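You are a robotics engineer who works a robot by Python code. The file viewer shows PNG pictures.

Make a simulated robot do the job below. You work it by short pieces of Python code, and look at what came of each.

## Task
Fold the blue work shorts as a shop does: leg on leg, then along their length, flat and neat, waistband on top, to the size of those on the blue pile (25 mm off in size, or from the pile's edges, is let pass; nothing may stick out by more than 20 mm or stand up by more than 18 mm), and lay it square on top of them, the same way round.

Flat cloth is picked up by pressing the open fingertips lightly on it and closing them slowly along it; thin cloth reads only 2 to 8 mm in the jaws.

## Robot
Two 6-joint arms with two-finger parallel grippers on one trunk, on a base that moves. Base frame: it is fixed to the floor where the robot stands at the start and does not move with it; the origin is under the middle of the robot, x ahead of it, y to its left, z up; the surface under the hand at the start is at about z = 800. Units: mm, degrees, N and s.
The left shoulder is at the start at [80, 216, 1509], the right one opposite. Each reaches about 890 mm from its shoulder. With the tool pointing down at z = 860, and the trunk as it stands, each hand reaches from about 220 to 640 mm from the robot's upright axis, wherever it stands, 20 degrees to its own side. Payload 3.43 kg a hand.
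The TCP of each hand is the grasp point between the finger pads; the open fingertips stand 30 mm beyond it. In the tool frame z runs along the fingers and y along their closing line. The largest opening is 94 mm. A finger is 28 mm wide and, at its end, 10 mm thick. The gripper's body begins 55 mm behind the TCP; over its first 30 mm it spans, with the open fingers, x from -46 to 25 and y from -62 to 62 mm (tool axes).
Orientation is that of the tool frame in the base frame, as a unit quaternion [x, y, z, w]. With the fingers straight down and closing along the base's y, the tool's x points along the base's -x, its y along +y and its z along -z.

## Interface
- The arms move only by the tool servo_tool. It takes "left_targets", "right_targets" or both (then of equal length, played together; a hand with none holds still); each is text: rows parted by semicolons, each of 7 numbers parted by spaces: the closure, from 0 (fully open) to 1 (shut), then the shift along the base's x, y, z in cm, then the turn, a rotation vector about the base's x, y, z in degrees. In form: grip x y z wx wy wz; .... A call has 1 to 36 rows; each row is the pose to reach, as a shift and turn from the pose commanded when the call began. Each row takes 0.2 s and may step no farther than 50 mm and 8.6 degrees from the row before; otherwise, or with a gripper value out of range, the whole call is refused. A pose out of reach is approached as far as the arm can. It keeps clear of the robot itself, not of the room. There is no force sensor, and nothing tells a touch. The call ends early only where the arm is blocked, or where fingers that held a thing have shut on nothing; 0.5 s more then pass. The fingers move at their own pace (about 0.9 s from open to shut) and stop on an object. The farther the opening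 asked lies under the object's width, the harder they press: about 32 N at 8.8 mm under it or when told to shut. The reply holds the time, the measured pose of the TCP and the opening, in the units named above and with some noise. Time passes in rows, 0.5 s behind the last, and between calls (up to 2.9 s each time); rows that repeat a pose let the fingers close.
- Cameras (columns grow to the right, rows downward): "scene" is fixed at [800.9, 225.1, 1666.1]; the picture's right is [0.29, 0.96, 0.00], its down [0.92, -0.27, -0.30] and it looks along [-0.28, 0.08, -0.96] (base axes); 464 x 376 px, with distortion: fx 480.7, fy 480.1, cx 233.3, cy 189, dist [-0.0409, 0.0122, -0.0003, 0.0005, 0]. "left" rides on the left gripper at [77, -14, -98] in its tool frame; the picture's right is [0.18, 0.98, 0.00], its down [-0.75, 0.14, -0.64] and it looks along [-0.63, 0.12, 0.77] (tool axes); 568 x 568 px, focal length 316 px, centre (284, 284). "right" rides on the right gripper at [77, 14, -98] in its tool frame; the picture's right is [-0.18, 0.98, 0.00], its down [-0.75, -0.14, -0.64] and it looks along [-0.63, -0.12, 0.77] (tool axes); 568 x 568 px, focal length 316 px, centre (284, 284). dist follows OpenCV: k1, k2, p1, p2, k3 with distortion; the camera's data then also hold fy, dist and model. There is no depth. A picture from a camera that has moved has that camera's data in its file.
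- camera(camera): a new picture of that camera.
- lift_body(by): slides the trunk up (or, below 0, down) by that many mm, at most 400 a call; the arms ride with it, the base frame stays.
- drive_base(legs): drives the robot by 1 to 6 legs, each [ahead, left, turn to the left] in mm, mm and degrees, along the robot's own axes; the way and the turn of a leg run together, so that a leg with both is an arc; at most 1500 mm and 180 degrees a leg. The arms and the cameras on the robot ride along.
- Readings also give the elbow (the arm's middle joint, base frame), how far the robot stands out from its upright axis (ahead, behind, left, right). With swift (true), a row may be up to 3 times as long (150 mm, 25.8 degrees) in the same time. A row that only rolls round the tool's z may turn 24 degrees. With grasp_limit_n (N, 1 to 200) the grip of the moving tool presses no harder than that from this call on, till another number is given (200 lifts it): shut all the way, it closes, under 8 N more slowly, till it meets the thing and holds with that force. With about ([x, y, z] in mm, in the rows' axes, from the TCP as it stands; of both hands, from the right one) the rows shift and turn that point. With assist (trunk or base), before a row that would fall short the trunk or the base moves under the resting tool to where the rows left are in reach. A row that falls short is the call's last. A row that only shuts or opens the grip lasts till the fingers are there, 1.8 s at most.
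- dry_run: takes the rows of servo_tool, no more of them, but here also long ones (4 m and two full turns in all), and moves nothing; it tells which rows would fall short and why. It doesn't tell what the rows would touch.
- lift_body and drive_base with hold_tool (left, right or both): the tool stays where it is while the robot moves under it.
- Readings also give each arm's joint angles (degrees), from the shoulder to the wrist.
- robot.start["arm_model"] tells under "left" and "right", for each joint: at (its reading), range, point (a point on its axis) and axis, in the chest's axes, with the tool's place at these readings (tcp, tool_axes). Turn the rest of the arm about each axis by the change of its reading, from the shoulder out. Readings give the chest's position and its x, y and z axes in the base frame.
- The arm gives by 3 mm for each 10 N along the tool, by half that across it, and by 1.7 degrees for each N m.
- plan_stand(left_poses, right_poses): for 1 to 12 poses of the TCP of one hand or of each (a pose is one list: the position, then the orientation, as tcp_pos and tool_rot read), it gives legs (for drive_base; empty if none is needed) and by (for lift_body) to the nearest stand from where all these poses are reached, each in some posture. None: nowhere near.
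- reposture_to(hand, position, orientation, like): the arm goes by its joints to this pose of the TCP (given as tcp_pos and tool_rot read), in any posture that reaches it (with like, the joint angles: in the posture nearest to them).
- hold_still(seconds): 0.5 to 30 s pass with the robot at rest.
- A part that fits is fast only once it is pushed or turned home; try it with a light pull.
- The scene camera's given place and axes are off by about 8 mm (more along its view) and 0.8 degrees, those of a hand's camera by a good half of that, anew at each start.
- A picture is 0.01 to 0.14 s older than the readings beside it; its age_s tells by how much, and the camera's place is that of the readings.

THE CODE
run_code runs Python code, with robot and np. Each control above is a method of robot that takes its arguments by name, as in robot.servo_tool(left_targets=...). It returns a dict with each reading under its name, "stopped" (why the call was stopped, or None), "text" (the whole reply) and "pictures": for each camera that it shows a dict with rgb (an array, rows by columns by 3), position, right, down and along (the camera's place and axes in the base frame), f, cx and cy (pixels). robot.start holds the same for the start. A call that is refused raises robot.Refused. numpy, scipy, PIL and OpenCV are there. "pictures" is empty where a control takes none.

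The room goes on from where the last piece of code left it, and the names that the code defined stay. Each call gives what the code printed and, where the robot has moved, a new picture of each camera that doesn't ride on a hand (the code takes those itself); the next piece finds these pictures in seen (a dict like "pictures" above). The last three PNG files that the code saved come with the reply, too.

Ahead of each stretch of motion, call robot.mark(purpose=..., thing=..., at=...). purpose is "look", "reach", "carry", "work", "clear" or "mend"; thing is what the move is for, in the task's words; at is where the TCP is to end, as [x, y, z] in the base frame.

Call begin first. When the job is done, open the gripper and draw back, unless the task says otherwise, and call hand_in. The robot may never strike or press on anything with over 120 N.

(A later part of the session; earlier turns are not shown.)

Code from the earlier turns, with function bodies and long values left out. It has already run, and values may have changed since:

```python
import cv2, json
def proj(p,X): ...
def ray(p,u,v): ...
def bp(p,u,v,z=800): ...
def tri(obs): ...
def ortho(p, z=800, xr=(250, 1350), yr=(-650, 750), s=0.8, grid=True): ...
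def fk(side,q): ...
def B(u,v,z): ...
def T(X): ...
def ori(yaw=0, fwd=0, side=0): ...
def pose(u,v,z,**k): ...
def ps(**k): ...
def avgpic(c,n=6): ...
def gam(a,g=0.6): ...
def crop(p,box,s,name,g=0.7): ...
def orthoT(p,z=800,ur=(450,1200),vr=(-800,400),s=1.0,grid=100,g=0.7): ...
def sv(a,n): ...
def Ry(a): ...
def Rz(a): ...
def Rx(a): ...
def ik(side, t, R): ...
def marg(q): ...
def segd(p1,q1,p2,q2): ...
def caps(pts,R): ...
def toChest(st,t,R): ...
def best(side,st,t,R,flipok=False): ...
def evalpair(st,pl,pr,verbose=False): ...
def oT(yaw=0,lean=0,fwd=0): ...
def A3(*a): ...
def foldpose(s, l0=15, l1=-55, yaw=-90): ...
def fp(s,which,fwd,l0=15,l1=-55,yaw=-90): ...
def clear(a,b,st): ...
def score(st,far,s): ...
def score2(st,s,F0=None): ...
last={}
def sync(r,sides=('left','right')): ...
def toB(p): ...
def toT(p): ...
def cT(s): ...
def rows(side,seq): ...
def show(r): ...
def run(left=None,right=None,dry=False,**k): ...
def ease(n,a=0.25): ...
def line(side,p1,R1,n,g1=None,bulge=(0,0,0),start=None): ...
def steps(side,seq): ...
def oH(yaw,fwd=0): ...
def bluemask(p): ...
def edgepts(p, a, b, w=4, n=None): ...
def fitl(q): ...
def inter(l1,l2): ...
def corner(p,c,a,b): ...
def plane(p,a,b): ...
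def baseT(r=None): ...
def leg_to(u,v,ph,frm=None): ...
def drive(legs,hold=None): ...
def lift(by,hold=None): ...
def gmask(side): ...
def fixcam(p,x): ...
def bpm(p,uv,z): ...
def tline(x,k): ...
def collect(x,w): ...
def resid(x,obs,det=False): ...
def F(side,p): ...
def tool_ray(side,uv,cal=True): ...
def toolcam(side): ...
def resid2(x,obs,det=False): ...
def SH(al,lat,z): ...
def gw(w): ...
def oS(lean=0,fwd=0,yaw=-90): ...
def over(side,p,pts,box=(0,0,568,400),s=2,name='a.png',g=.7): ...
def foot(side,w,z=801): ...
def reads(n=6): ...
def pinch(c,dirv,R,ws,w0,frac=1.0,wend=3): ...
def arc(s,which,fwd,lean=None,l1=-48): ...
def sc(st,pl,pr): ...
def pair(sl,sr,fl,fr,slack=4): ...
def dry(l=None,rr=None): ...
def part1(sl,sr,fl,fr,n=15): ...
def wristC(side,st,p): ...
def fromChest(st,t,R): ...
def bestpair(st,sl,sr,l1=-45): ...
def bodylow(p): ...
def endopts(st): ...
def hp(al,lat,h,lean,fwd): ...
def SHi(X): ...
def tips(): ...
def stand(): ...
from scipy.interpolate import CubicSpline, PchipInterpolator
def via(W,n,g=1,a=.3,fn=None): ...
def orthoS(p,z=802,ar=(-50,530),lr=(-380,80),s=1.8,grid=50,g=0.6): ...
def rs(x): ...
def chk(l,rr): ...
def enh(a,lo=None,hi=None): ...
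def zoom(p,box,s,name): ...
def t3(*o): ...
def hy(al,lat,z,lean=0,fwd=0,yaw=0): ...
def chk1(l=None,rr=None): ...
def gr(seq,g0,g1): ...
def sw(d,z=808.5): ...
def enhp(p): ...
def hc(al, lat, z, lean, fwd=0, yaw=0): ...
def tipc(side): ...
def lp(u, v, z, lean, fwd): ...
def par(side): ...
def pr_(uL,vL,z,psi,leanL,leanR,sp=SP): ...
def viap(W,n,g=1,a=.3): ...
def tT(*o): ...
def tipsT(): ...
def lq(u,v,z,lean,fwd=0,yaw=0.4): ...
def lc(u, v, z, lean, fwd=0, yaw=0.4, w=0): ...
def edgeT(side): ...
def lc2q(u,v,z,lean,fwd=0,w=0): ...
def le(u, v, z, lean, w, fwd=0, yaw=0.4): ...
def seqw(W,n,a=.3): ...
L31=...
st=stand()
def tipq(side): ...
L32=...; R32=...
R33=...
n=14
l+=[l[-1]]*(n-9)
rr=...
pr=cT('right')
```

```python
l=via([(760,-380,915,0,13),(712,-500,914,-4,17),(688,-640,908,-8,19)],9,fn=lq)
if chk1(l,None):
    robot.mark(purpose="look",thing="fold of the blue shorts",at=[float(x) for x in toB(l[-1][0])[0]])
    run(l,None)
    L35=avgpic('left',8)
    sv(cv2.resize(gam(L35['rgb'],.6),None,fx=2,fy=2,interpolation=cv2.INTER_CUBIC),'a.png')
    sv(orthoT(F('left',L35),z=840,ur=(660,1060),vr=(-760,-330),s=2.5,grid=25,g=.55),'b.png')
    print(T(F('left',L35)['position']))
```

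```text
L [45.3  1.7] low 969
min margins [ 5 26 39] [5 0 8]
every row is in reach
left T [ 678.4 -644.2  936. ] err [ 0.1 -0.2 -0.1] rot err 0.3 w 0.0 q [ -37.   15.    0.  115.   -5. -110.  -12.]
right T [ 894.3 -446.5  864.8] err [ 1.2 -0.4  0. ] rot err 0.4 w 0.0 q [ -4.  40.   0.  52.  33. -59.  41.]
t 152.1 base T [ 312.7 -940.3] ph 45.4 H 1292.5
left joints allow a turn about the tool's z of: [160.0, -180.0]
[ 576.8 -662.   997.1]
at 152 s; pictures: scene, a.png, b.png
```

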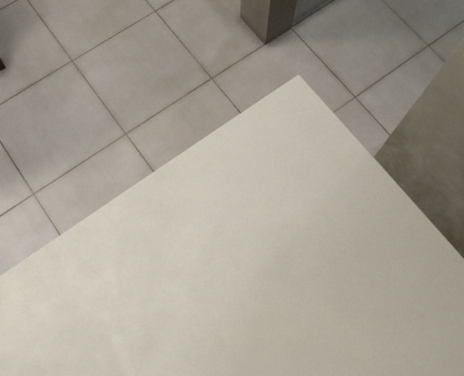

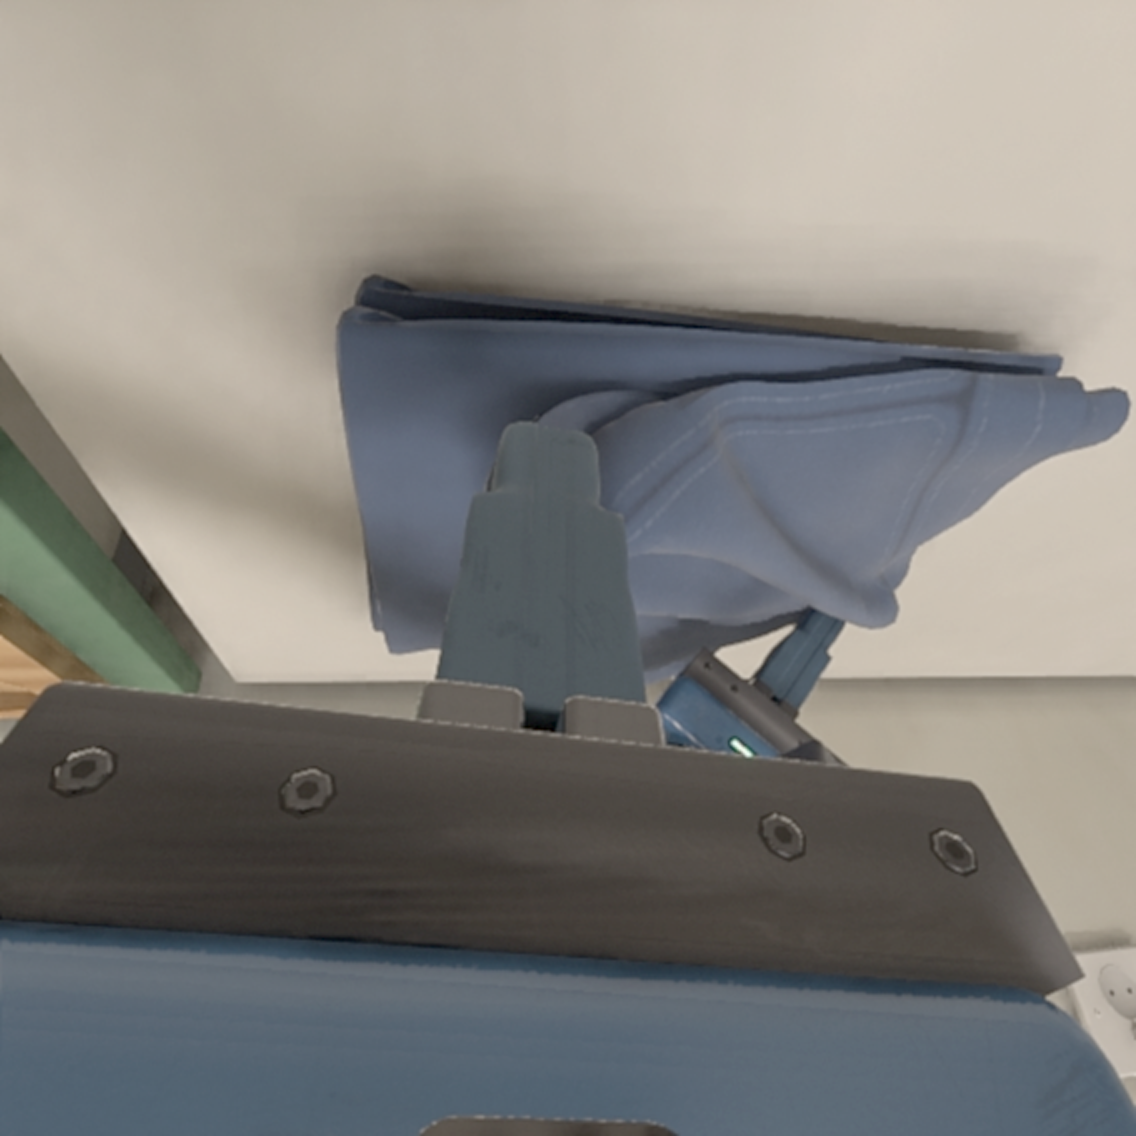

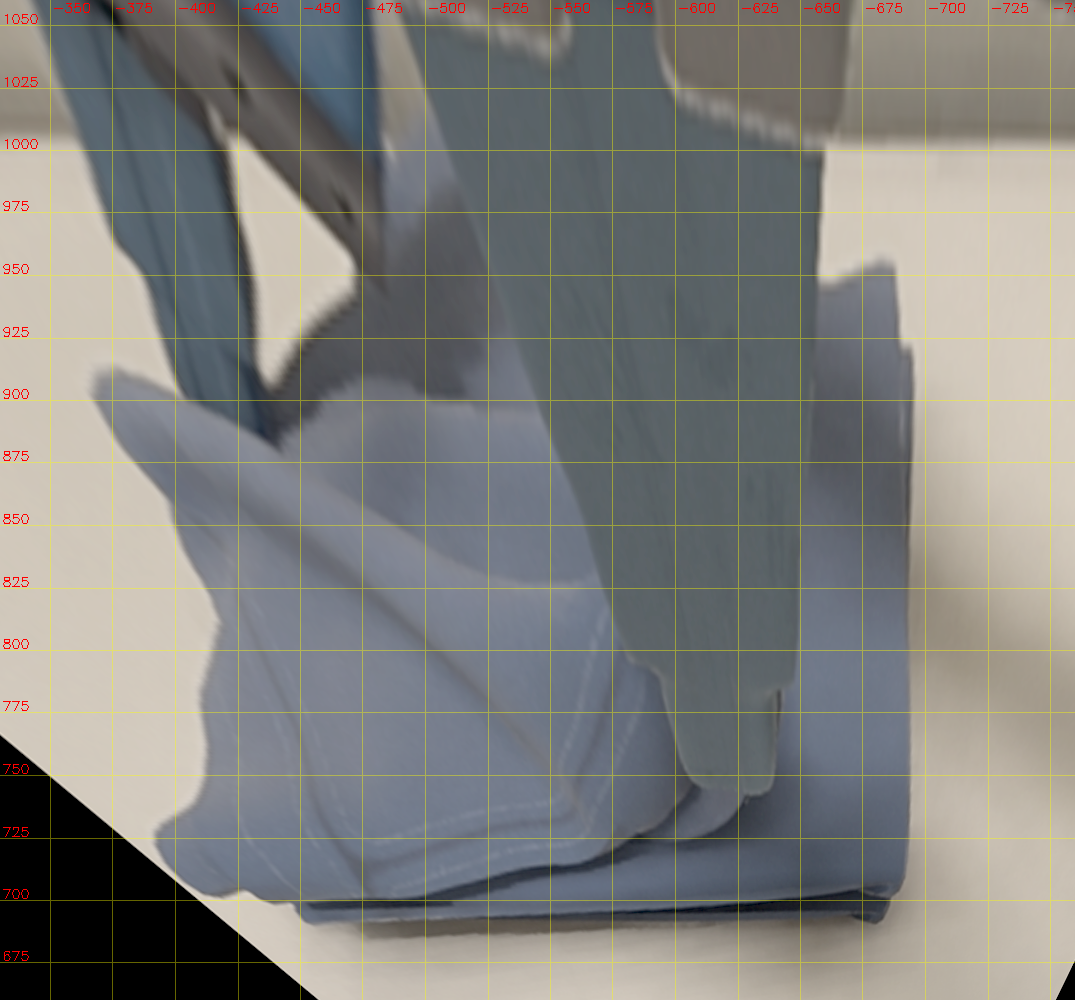

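```python
Wb=[(893,-432,836.5,-45),(894,-456,838.2,-45),(899,-483,840.6,-45),(909,-512,841.0,-45),(920,-545,841.0,-45)]
cs=CubicSpline(np.linspace(0,1,5),np.array(Wb,float),bc_type='natural')
rr=[(lc(*cs(0.62*e)),1) for e in ease(8,.3)]
l=gr([(cT('left'),1)]*8,1,0)
if chk1(l,rr):
    robot.mark(purpose="mend",thing="top leg of the blue shorts, drawn back",at=[float(x) for x in toB(rr[-1][0])[0]])
    run(l,rr)
    L36=avgpic('left',8); R36=avgpic('right',8)
    sv(np.hstack([cv2.resize(gam(L36['rgb'],.6),None,fx=1.6,fy=1.6,interpolation=cv2.INTER_CUBIC),cv2.resize(gam(R36['rgb'],.6),None,fx=1.6,fy=1.6,interpolation=cv2.INTER_CUBIC)]),'a.png')
    sv(orthoT(F('left',L36),z=840,ur=(660,1060),vr=(-760,-330),s=2.5,grid=25,g=.55),'b.png')
    print(edgeT('right'))
```

```text
L [0. 0.] low 969
R [12.3  0. ] low 860
min margins [ 5 27 39] [0 0 0]
every row is in reach
left T [ 678.3 -644.   935.6] err [ 0.1  0.1 -0.5] rot err 0.4 w 93.8 q [ -37.   15.    0.  115.   -5. -110.  -12.]
right T [ 904.  -509.9  869. ] err [ 0.5  0.8 -0.3] rot err 0.4 w 0.0 q [  1.  31.   0.  68.  33. -68.  40.]
t 154.0 base T [ 312.7 -940.3] ph 45.4 H 1292.5
left joints allow a turn about the tool's z of: [160.0, -180.0]
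right joints allow a turn about the tool's z of: [130.0, -210.0]
[ 903.4 -496.5  841. ]
at 154 s; pictures: scene, a.png, b.png
```

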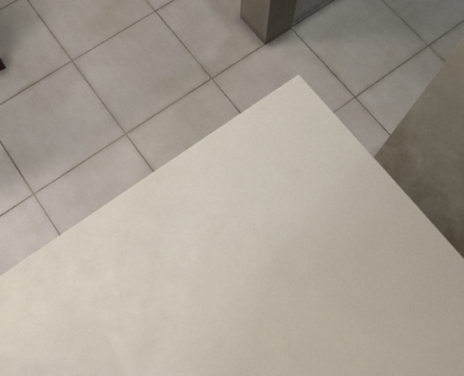

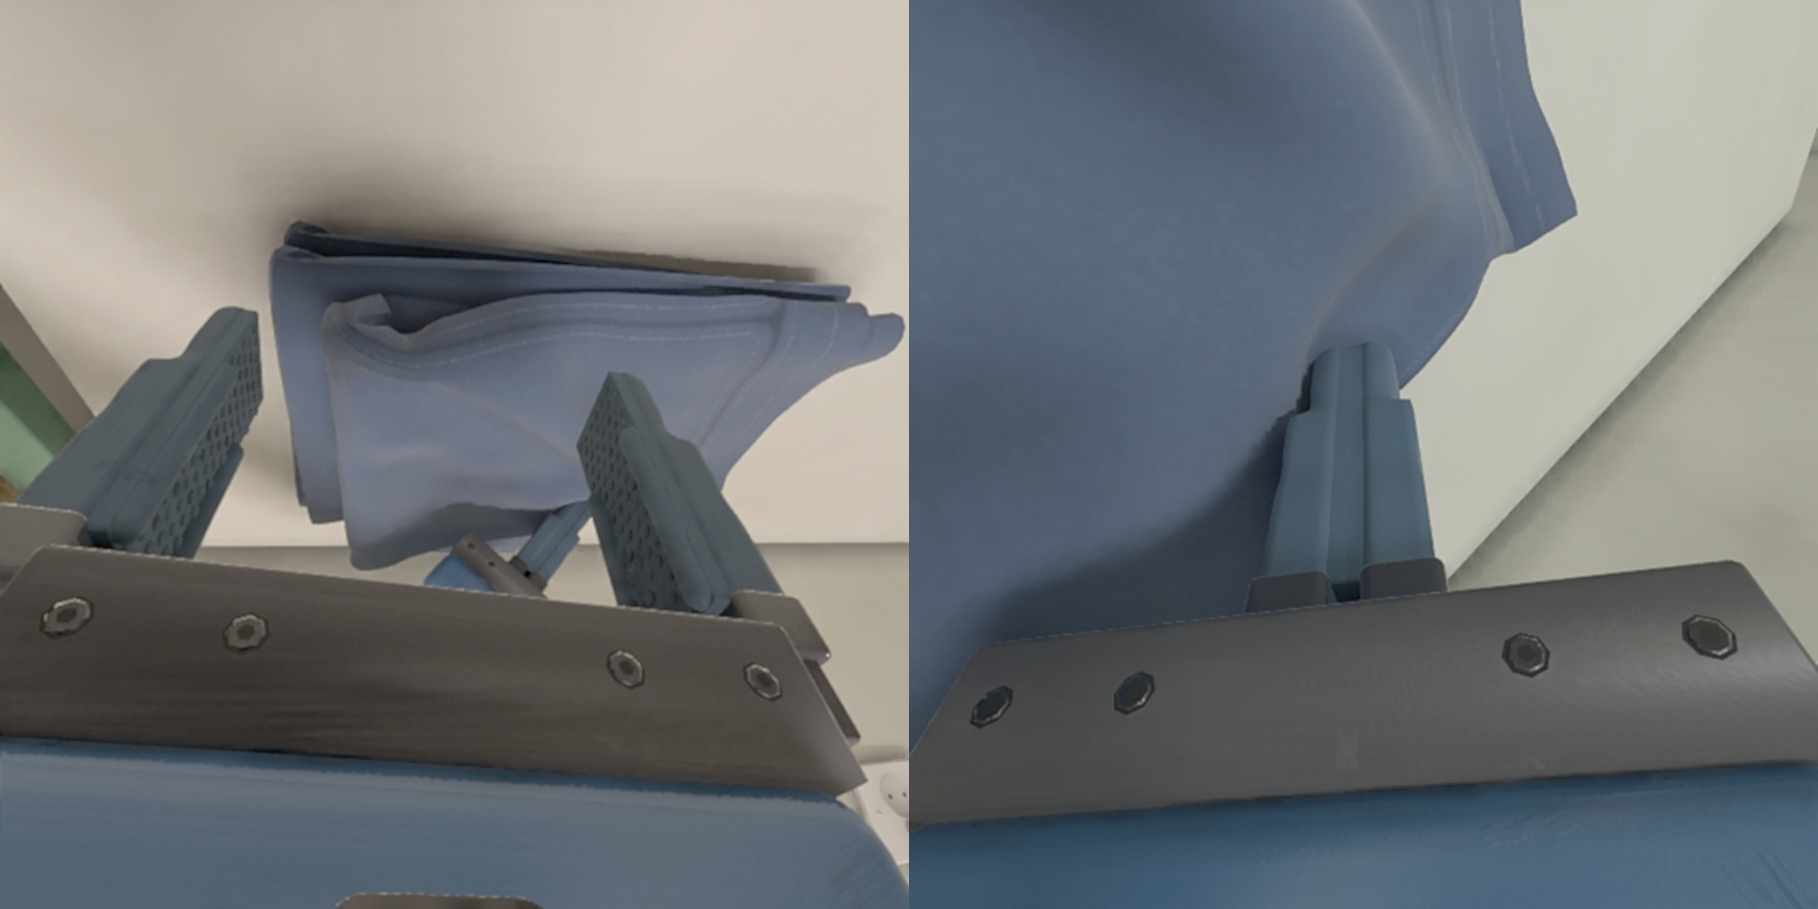

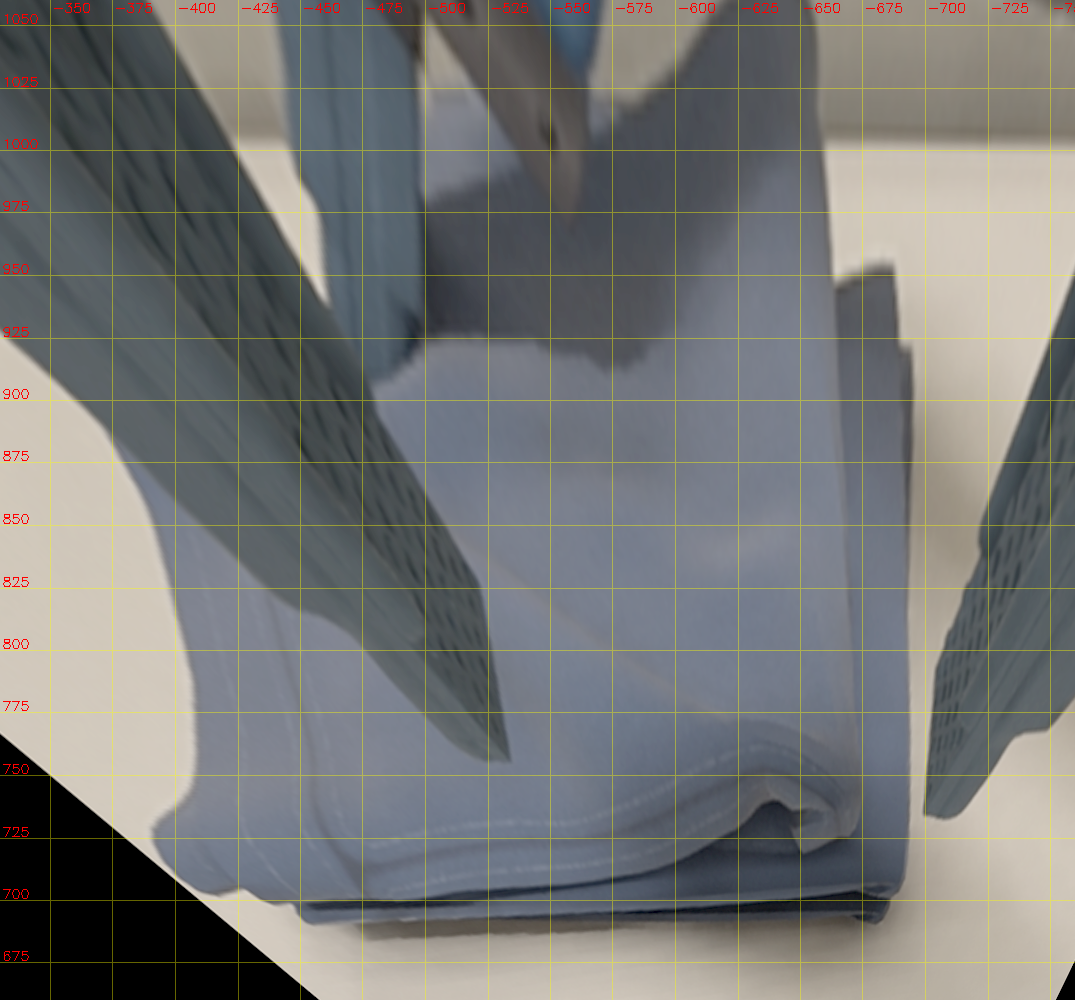

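```python
rr=[(lc(*cs(0.62+0.38*e)),1) for e in ease(7,.3)]
if chk1(None,rr):
    robot.mark(purpose="mend",thing="top leg of the blue shorts, drawn back",at=[float(x) for x in toB(rr[-1][0])[0]])
    run(None,rr)
    L37=avgpic('left',8); R37=avgpic('right',8)
    sv(np.hstack([cv2.resize(gam(L37['rgb'],.6),None,fx=1.6,fy=1.6,interpolation=cv2.INTER_CUBIC),cv2.resize(gam(R37['rgb'],.6),None,fx=1.6,fy=1.6,interpolation=cv2.INTER_CUBIC)]),'a.png')
    sv(orthoT(F('left',L37),z=840,ur=(660,1060),vr=(-760,-330),s=2.5,grid=25,g=.55),'b.png')
    sv(np.hstack([orthoT(enhp(F('right',p)),z=848,ur=(820,1040),vr=(-600,-360),s=3.5,grid=25,g=.7) for p in (R33,R37)]),'c.png')
    print(edgeT('right'))
```

```text
R [10.9  0. ] low 864
min margins [ 5 42 72] [0 5 0]
every row is in reach
left T [ 678.2 -644.   935.6] err [-0.1  0.  -0.5] rot err 0.4 w 93.8 q [ -37.   15.    0.  115.   -5. -110.  -12.]
right T [ 921.2 -559.2  869.2] err [ 1.1 -0.  -0.1] rot err 0.4 w 0.0 q [  6.  27.   0.  74.  35. -73.  37.]
t 155.7 base T [ 312.7 -940.2] ph 45.4 H 1292.5
right joints allow a turn about the tool's z of: [130.0, -210.0]
[ 920. -545.  841.]
at 156 s; pictures: scene, a.png, b.png, c.png
```

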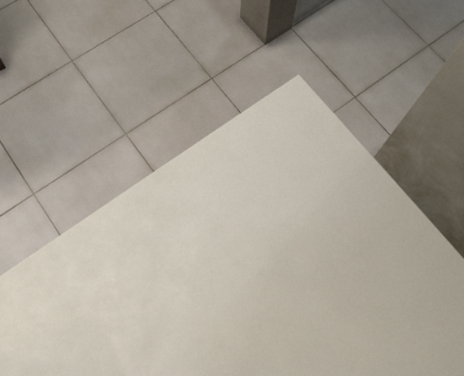

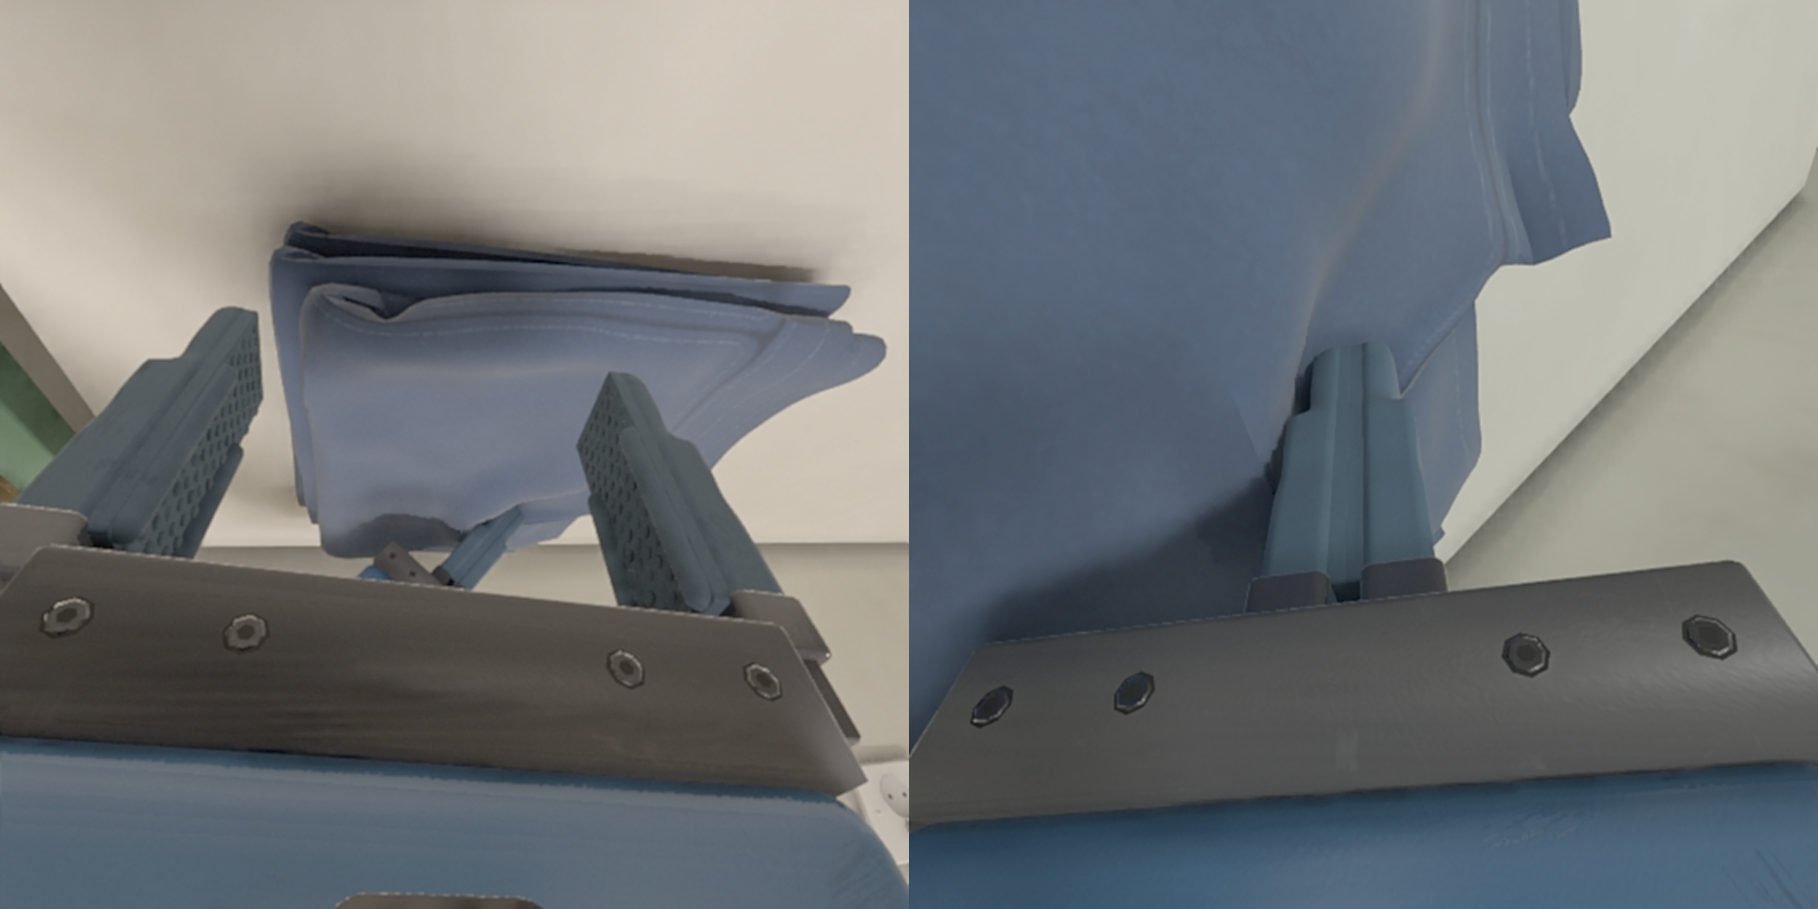

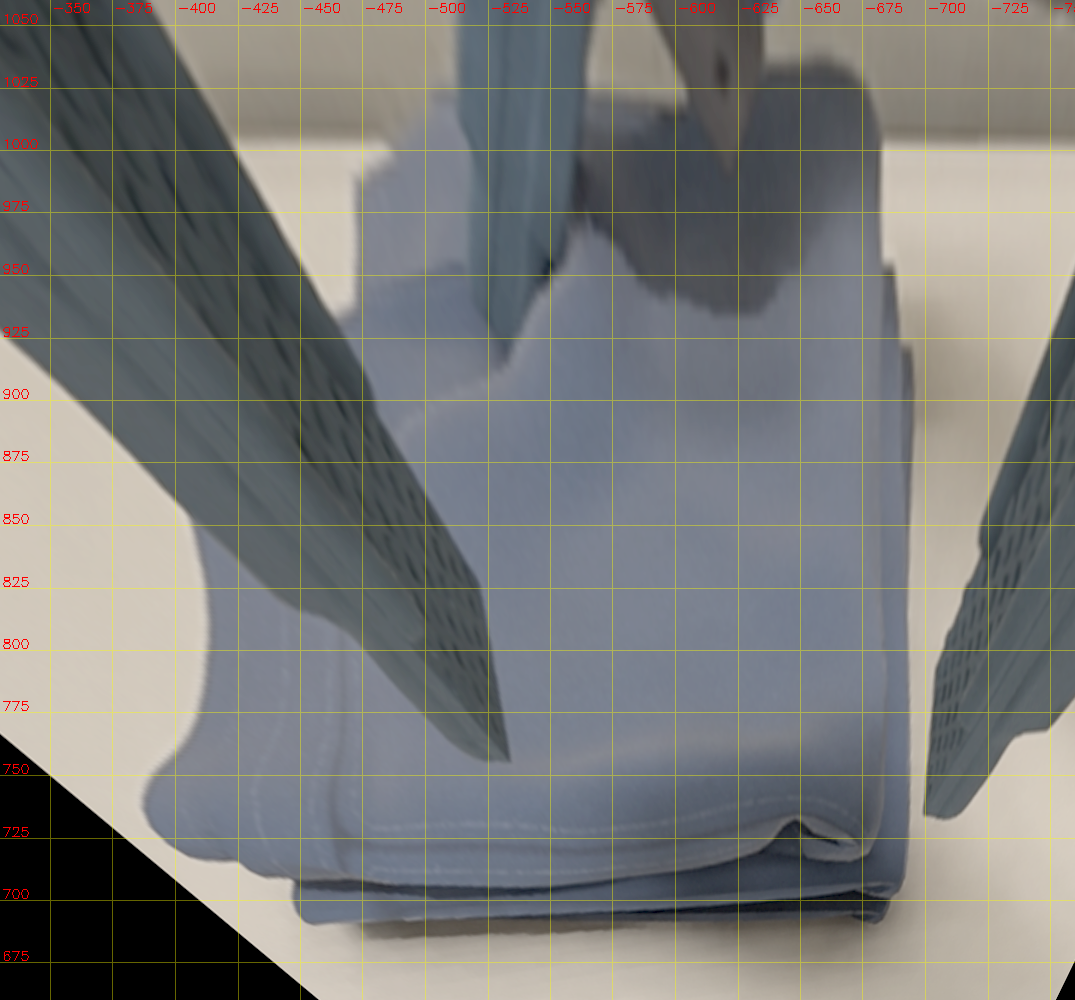

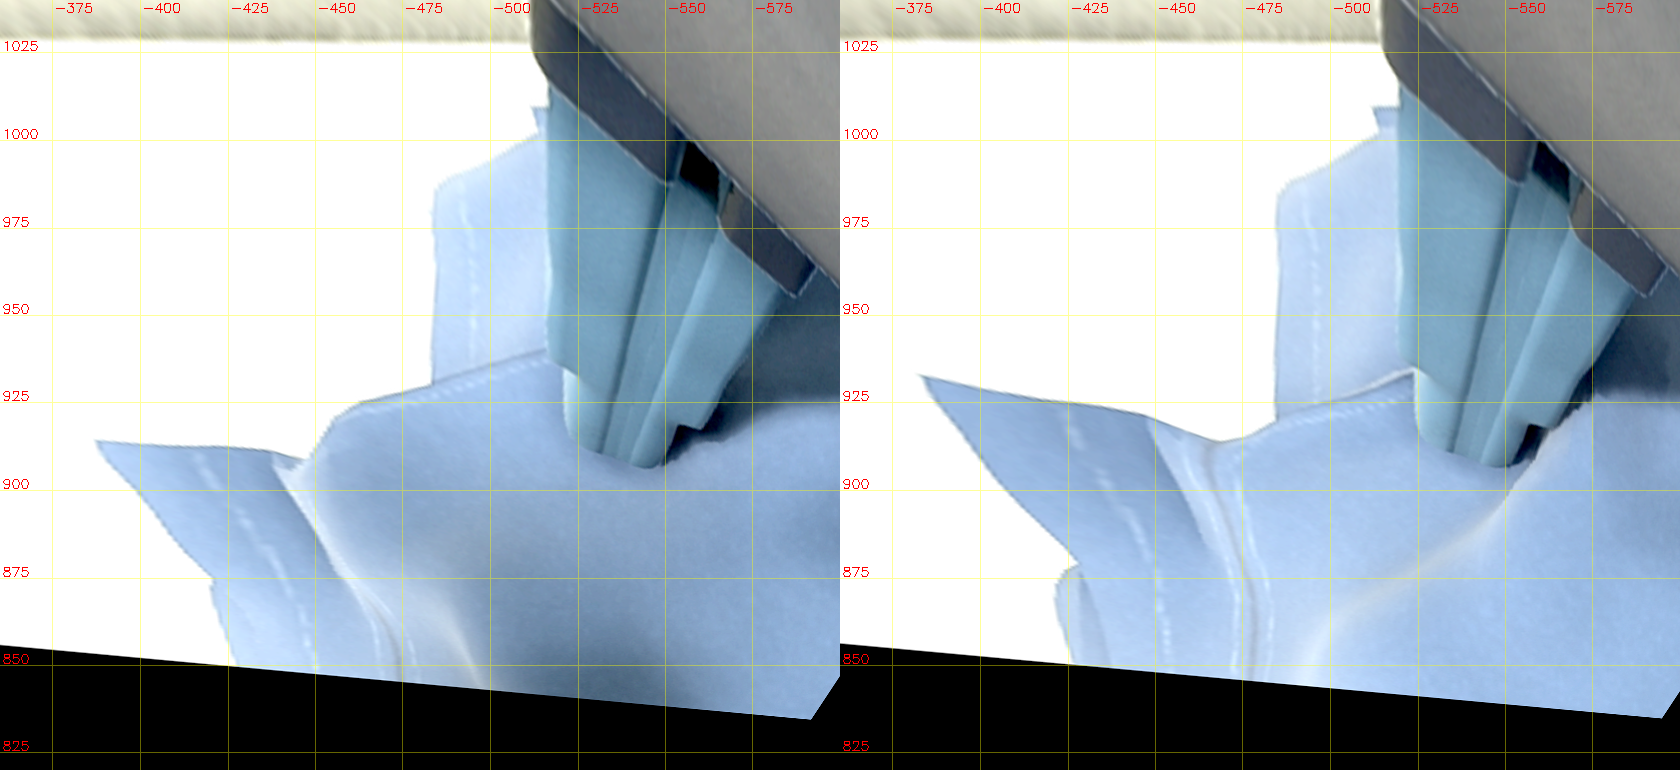

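```python
L37=avgpic('left',16)
crop(L37,(160,130,360,250),7,'a.png',g=.55)
crop(L37,(170,270,390,380),6,'b.png',g=.55)
crop(L37,(420,150,568,280),7,'c.png',g=.55)
for lean in (0,-8,-15):
  for fwd in (0,10,20):
    print(lean,fwd,[sc(st,cT('left'),lq(u,v,z,lean,fwd)) for u,v,z in ((892,-465,838),(892,-465,880))])
for lean in (-10,-20,-30):
    print('L pinch',lean,[sc(st,lc(u,-690,832,lean,f,w=34),lc(900,-480,880,-30)) for u,f in ((780,0),(810,0),(840,0),(840,8))])
```

```text
0 0 [(5, -99, 0), (5, -99, 0)]
0 10 [(5, -99, 0), (5, 1, -3)]
0 20 [(5, 2, -25), (5, 11, -26)]
-8 0 [(5, -99, 0), (5, 4, 16)]
-8 10 [(5, 9, -1), (5, 18, 0)]
-8 20 [(5, 18, -28), (5, 28, -25)]
-15 0 [(5, 9, 24), (5, 18, 25)]
-15 10 [(5, 23, 0), (5, 30, 3)]
-15 20 [(5, 31, -25), (5, 33, -21)]
L pinch -10 [(11, 33, -88), (13, 33, -100), (12, 33, -92), (13, 33, -101)]
L pinch -20 [(9, 33, -96), (9, 33, -94), (9, 33, -83), (9, 33, -93)]
L pinch -30 [(5, 33, -86), (5, 33, -87), (5, 33, -78), (5, 33, -84)]
at 156 s; pictures: a.png, b.png, c.png
```

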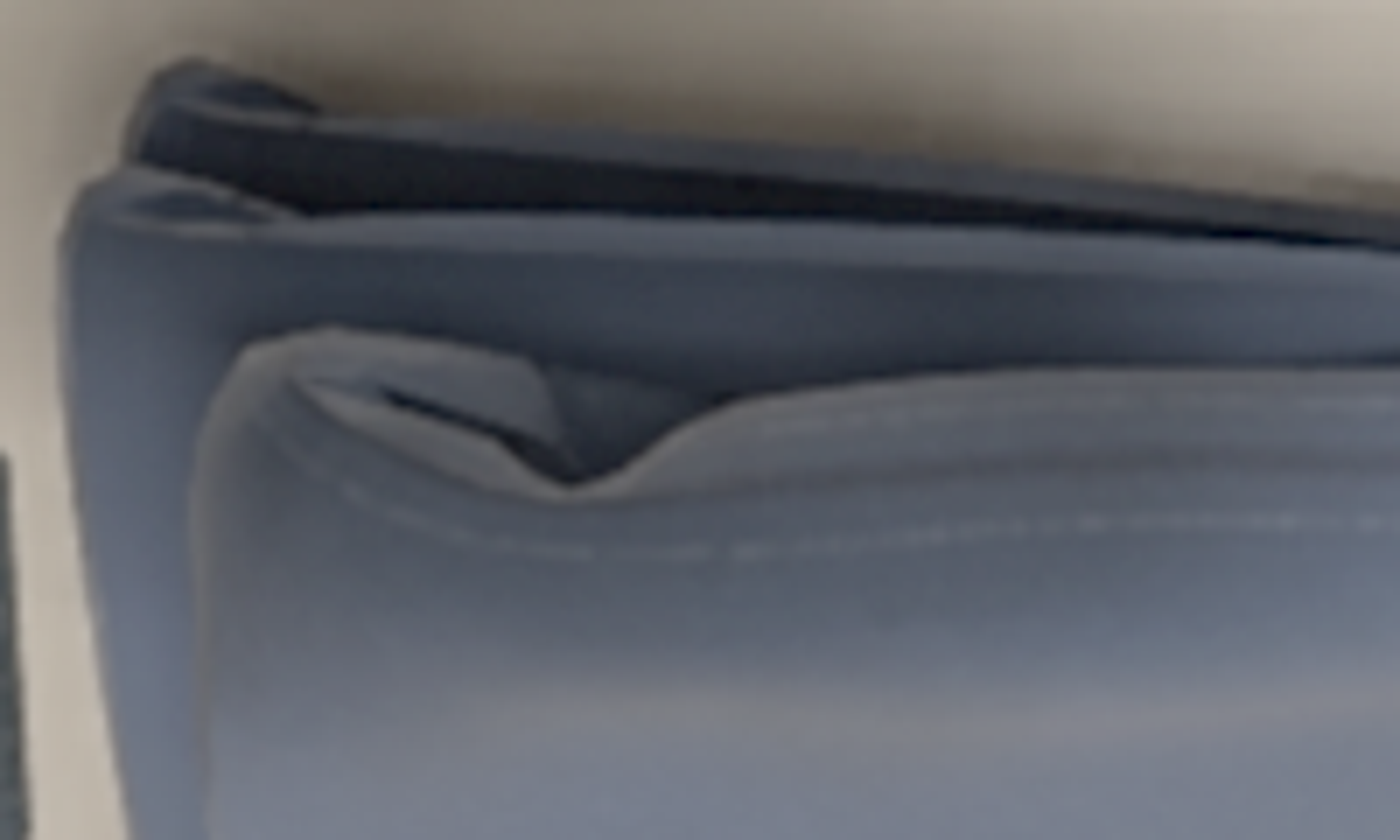

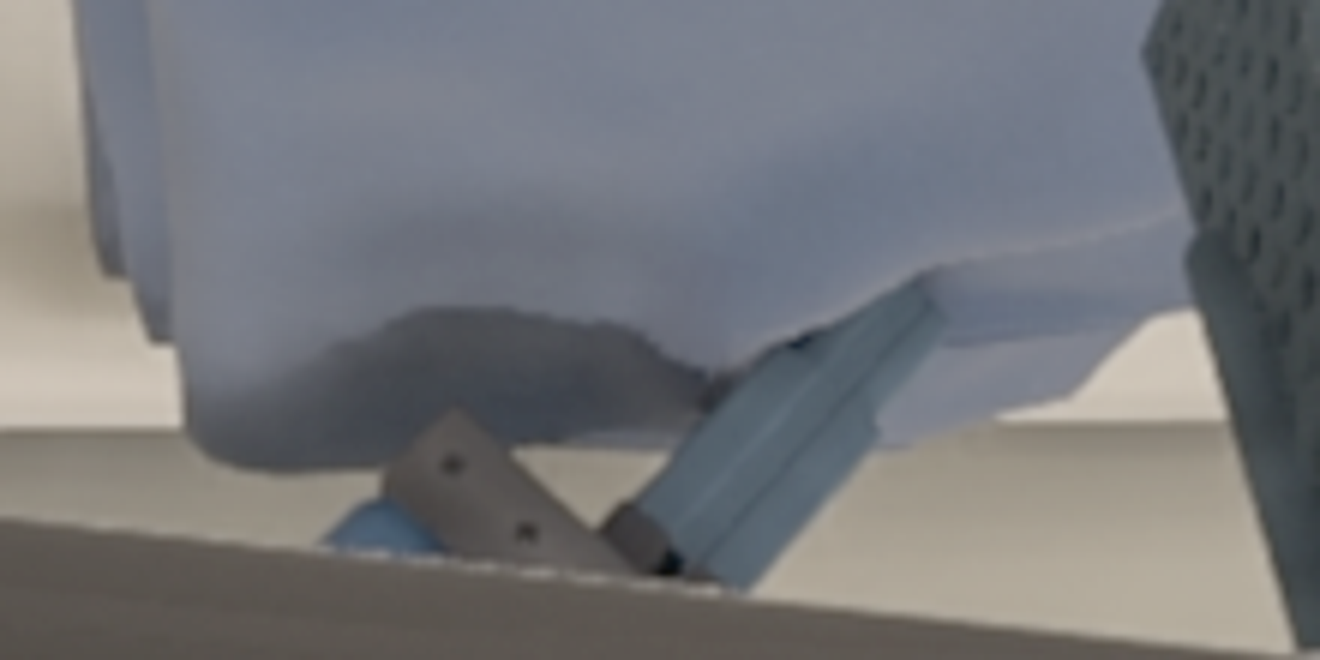

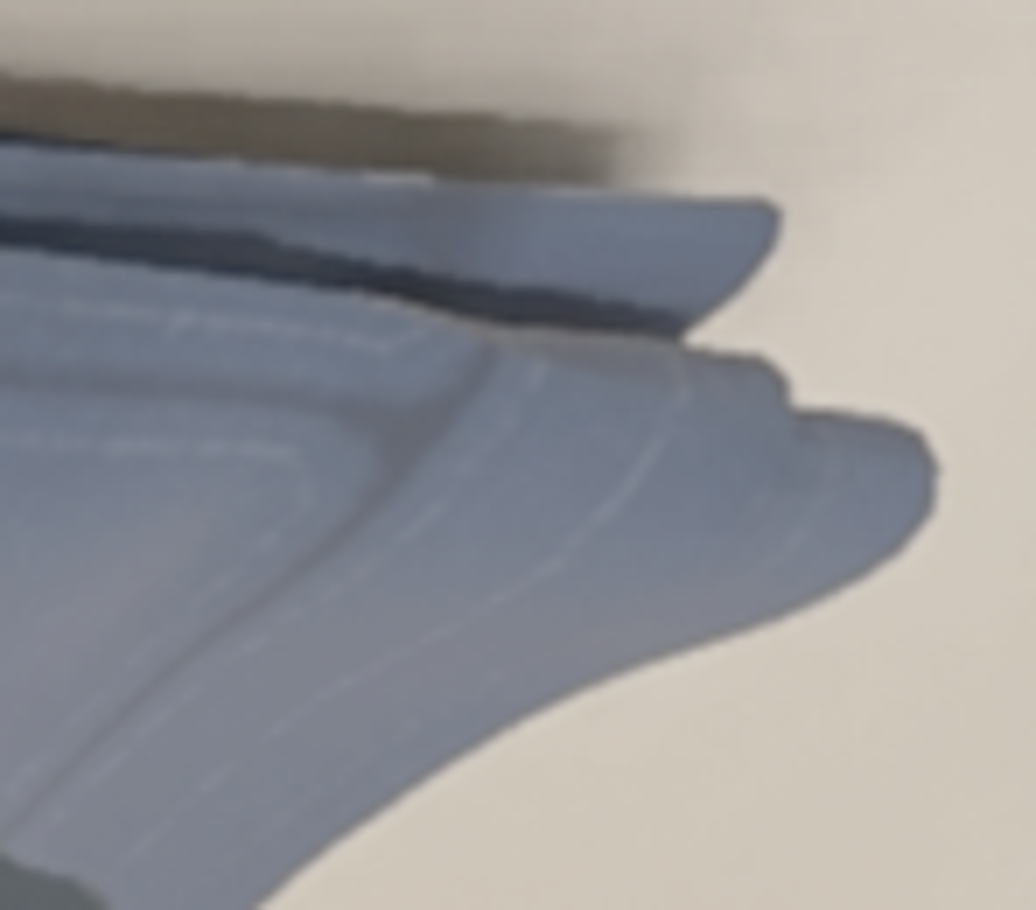

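```python
LP=[lq(892,-465,838,0,0),lq(892,-440,880,0,0),lq(725,-440,840,0,5),lq(725,-560,840,0,5)]
RP=[lc(850,-695,832,-15,w=30),lc(965,-670,840,-15),lc(740,-665,840,-25,8),lc(850,-710,860,-25,w=30)]
res=[]
for u0 in (240,280,313):
 for v0 in (-720,-780,-840,-900):
  for ph in (0,12,24,36):
   for H in (1240,1292,1340):
    s_=(u0,v0,ph,H)
    ml=[]
    for p in LP:
        b=best('left',s_,*p); ml.append(-99 if b is None else int(b[0]))
    mr=[]
    for p in RP:
        b=best('right',s_,*p); mr.append(-99 if b is None else int(b[0]))
    res.append((min(ml+mr),s_,ml,mr))
res.sort(key=lambda x:-x[0])
for r in res[:14]: print(r)
```

```text
(8, (313, -720, 24, 1340), [21, 16, 8, 8], [10, 17, 23, 8])
(8, (313, -840, 24, 1340), [11, 17, 9, 8], [17, 26, 28, 16])
(7, (280, -720, 12, 1340), [20, 13, 7, 7], [15, 20, 23, 13])
(7, (313, -780, 24, 1340), [18, 17, 8, 7], [13, 21, 26, 12])
(6, (280, -780, 12, 1340), [21, 14, 7, 7], [19, 6, 26, 17])
(6, (313, -720, 12, 1340), [15, 8, 6, 6], [13, 23, 24, 11])
(6, (313, -780, 12, 1340), [16, 9, 6, 6], [17, 25, 26, 15])
(6, (313, -840, 12, 1340), [18, 12, 7, 6], [21, 7, 22, 20])
(3, (313, -720, 0, 1340), [9, 3, 5, 5], [17, 10, 24, 15])
(1, (240, -720, 12, 1292), [17, 13, 1, 1], [11, 8, 15, 8])
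(1, (280, -720, 24, 1292), [12, 15, 1, 2], [4, 13, 14, 2])
(1, (280, -720, 24, 1340), [1, 10, 9, 10], [11, 20, 22, 9])
(1, (280, -780, 24, 1292), [9, 15, 2, 1], [7, 17, 17, 6])
(1, (280, -840, 24, 1292), [2, 7, 3, 1], [11, 23, 19, 10])
at 156 s; pictures: none, as the robot has not moved
```

```python
n=12
t0=tipq('right')
rr=via([(*t0,-45,0),(918,-545,872,-45,0),(890,-590,897,-44,0),(860,-650,905,-43,0)],n,fn=lq)
rr=[(p,1+(gw(60)-1)*np.clip((i-3)/7,0,1)) for i,(p,_) in enumerate(rr)]
l=via([(688,-640,908,-8,19),(712,-520,915,-4,16),(765,-395,925,0,12)],n,fn=lq); l=[(p,gw(94)+(gw(70)-gw(94))*(i+1)/n) for i,(p,_) in enumerate(l)]
print([np.round(x[0][0]+30*x[0][1][:,2]) for x in rr[:6]])
if chk1(l,rr):
    robot.mark(purpose="reach",thing="raised waistband corner of the blue shorts",at=[float(x) for x in toB(l[-1][0])[0]])
    run(l,rr)
    L38=avgpic('left',12); R38=avgpic('right',12)
    sv(np.hstack([cv2.resize(gam(L38['rgb'],.6),None,fx=1.6,fy=1.6,interpolation=cv2.INTER_CUBIC),cv2.resize(gam(R38['rgb'],.6),None,fx=1.6,fy=1.6,interpolation=cv2.INTER_CUBIC)]),'a.png')
    sv(np.hstack([orthoT(F('left',L38),z=842,ur=(680,1040),vr=(-720,-370),s=2.6,grid=25,g=.55),orthoT(F('right',R38),z=842,ur=(680,1040),vr=(-720,-370),s=2.6,grid=25,g=.55)]),'b.png')
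    print(T(F('left',L38)['position']),T(F('right',R38)['position']))
```

```text
[array([ 920., -538.,  849.]), array([ 921., -538.,  853.]), array([ 922., -538.,  858.]), array([ 920., -541.,  866.]), array([ 915., -549.,  876.]), array([ 906., -564.,  886.])]
L [32.8  1.3] low 969
R [24.1  0.4] low 865
min margins [ 5 22 86] [ 0 10 11]
every row is in reach
left T [ 758.7 -394.8  954.1] err [-0.   0.3 -0.2] rot err 0.3 w 71.7 q [ -11.   47.    0.   64.    7. -101.  -32.]
right T [ 861.2 -670.4  926.3] err [ 1.1  0.1 -0.6] rot err 0.3 w 60.0 q [ 12.  12.   0. 108.  35. -93.  44.]
t 158.6 base T [ 312.7 -940.3] ph 45.4 H 1292.5
left joints allow a turn about the tool's z of: [140.0, -200.0]
right joints allow a turn about the tool's z of: [120.0, -210.0]
[ 665.4 -403.7 1028.9] [ 788.6 -724.2 1002.4]
at 159 s; pictures: scene, a.png, b.png
```

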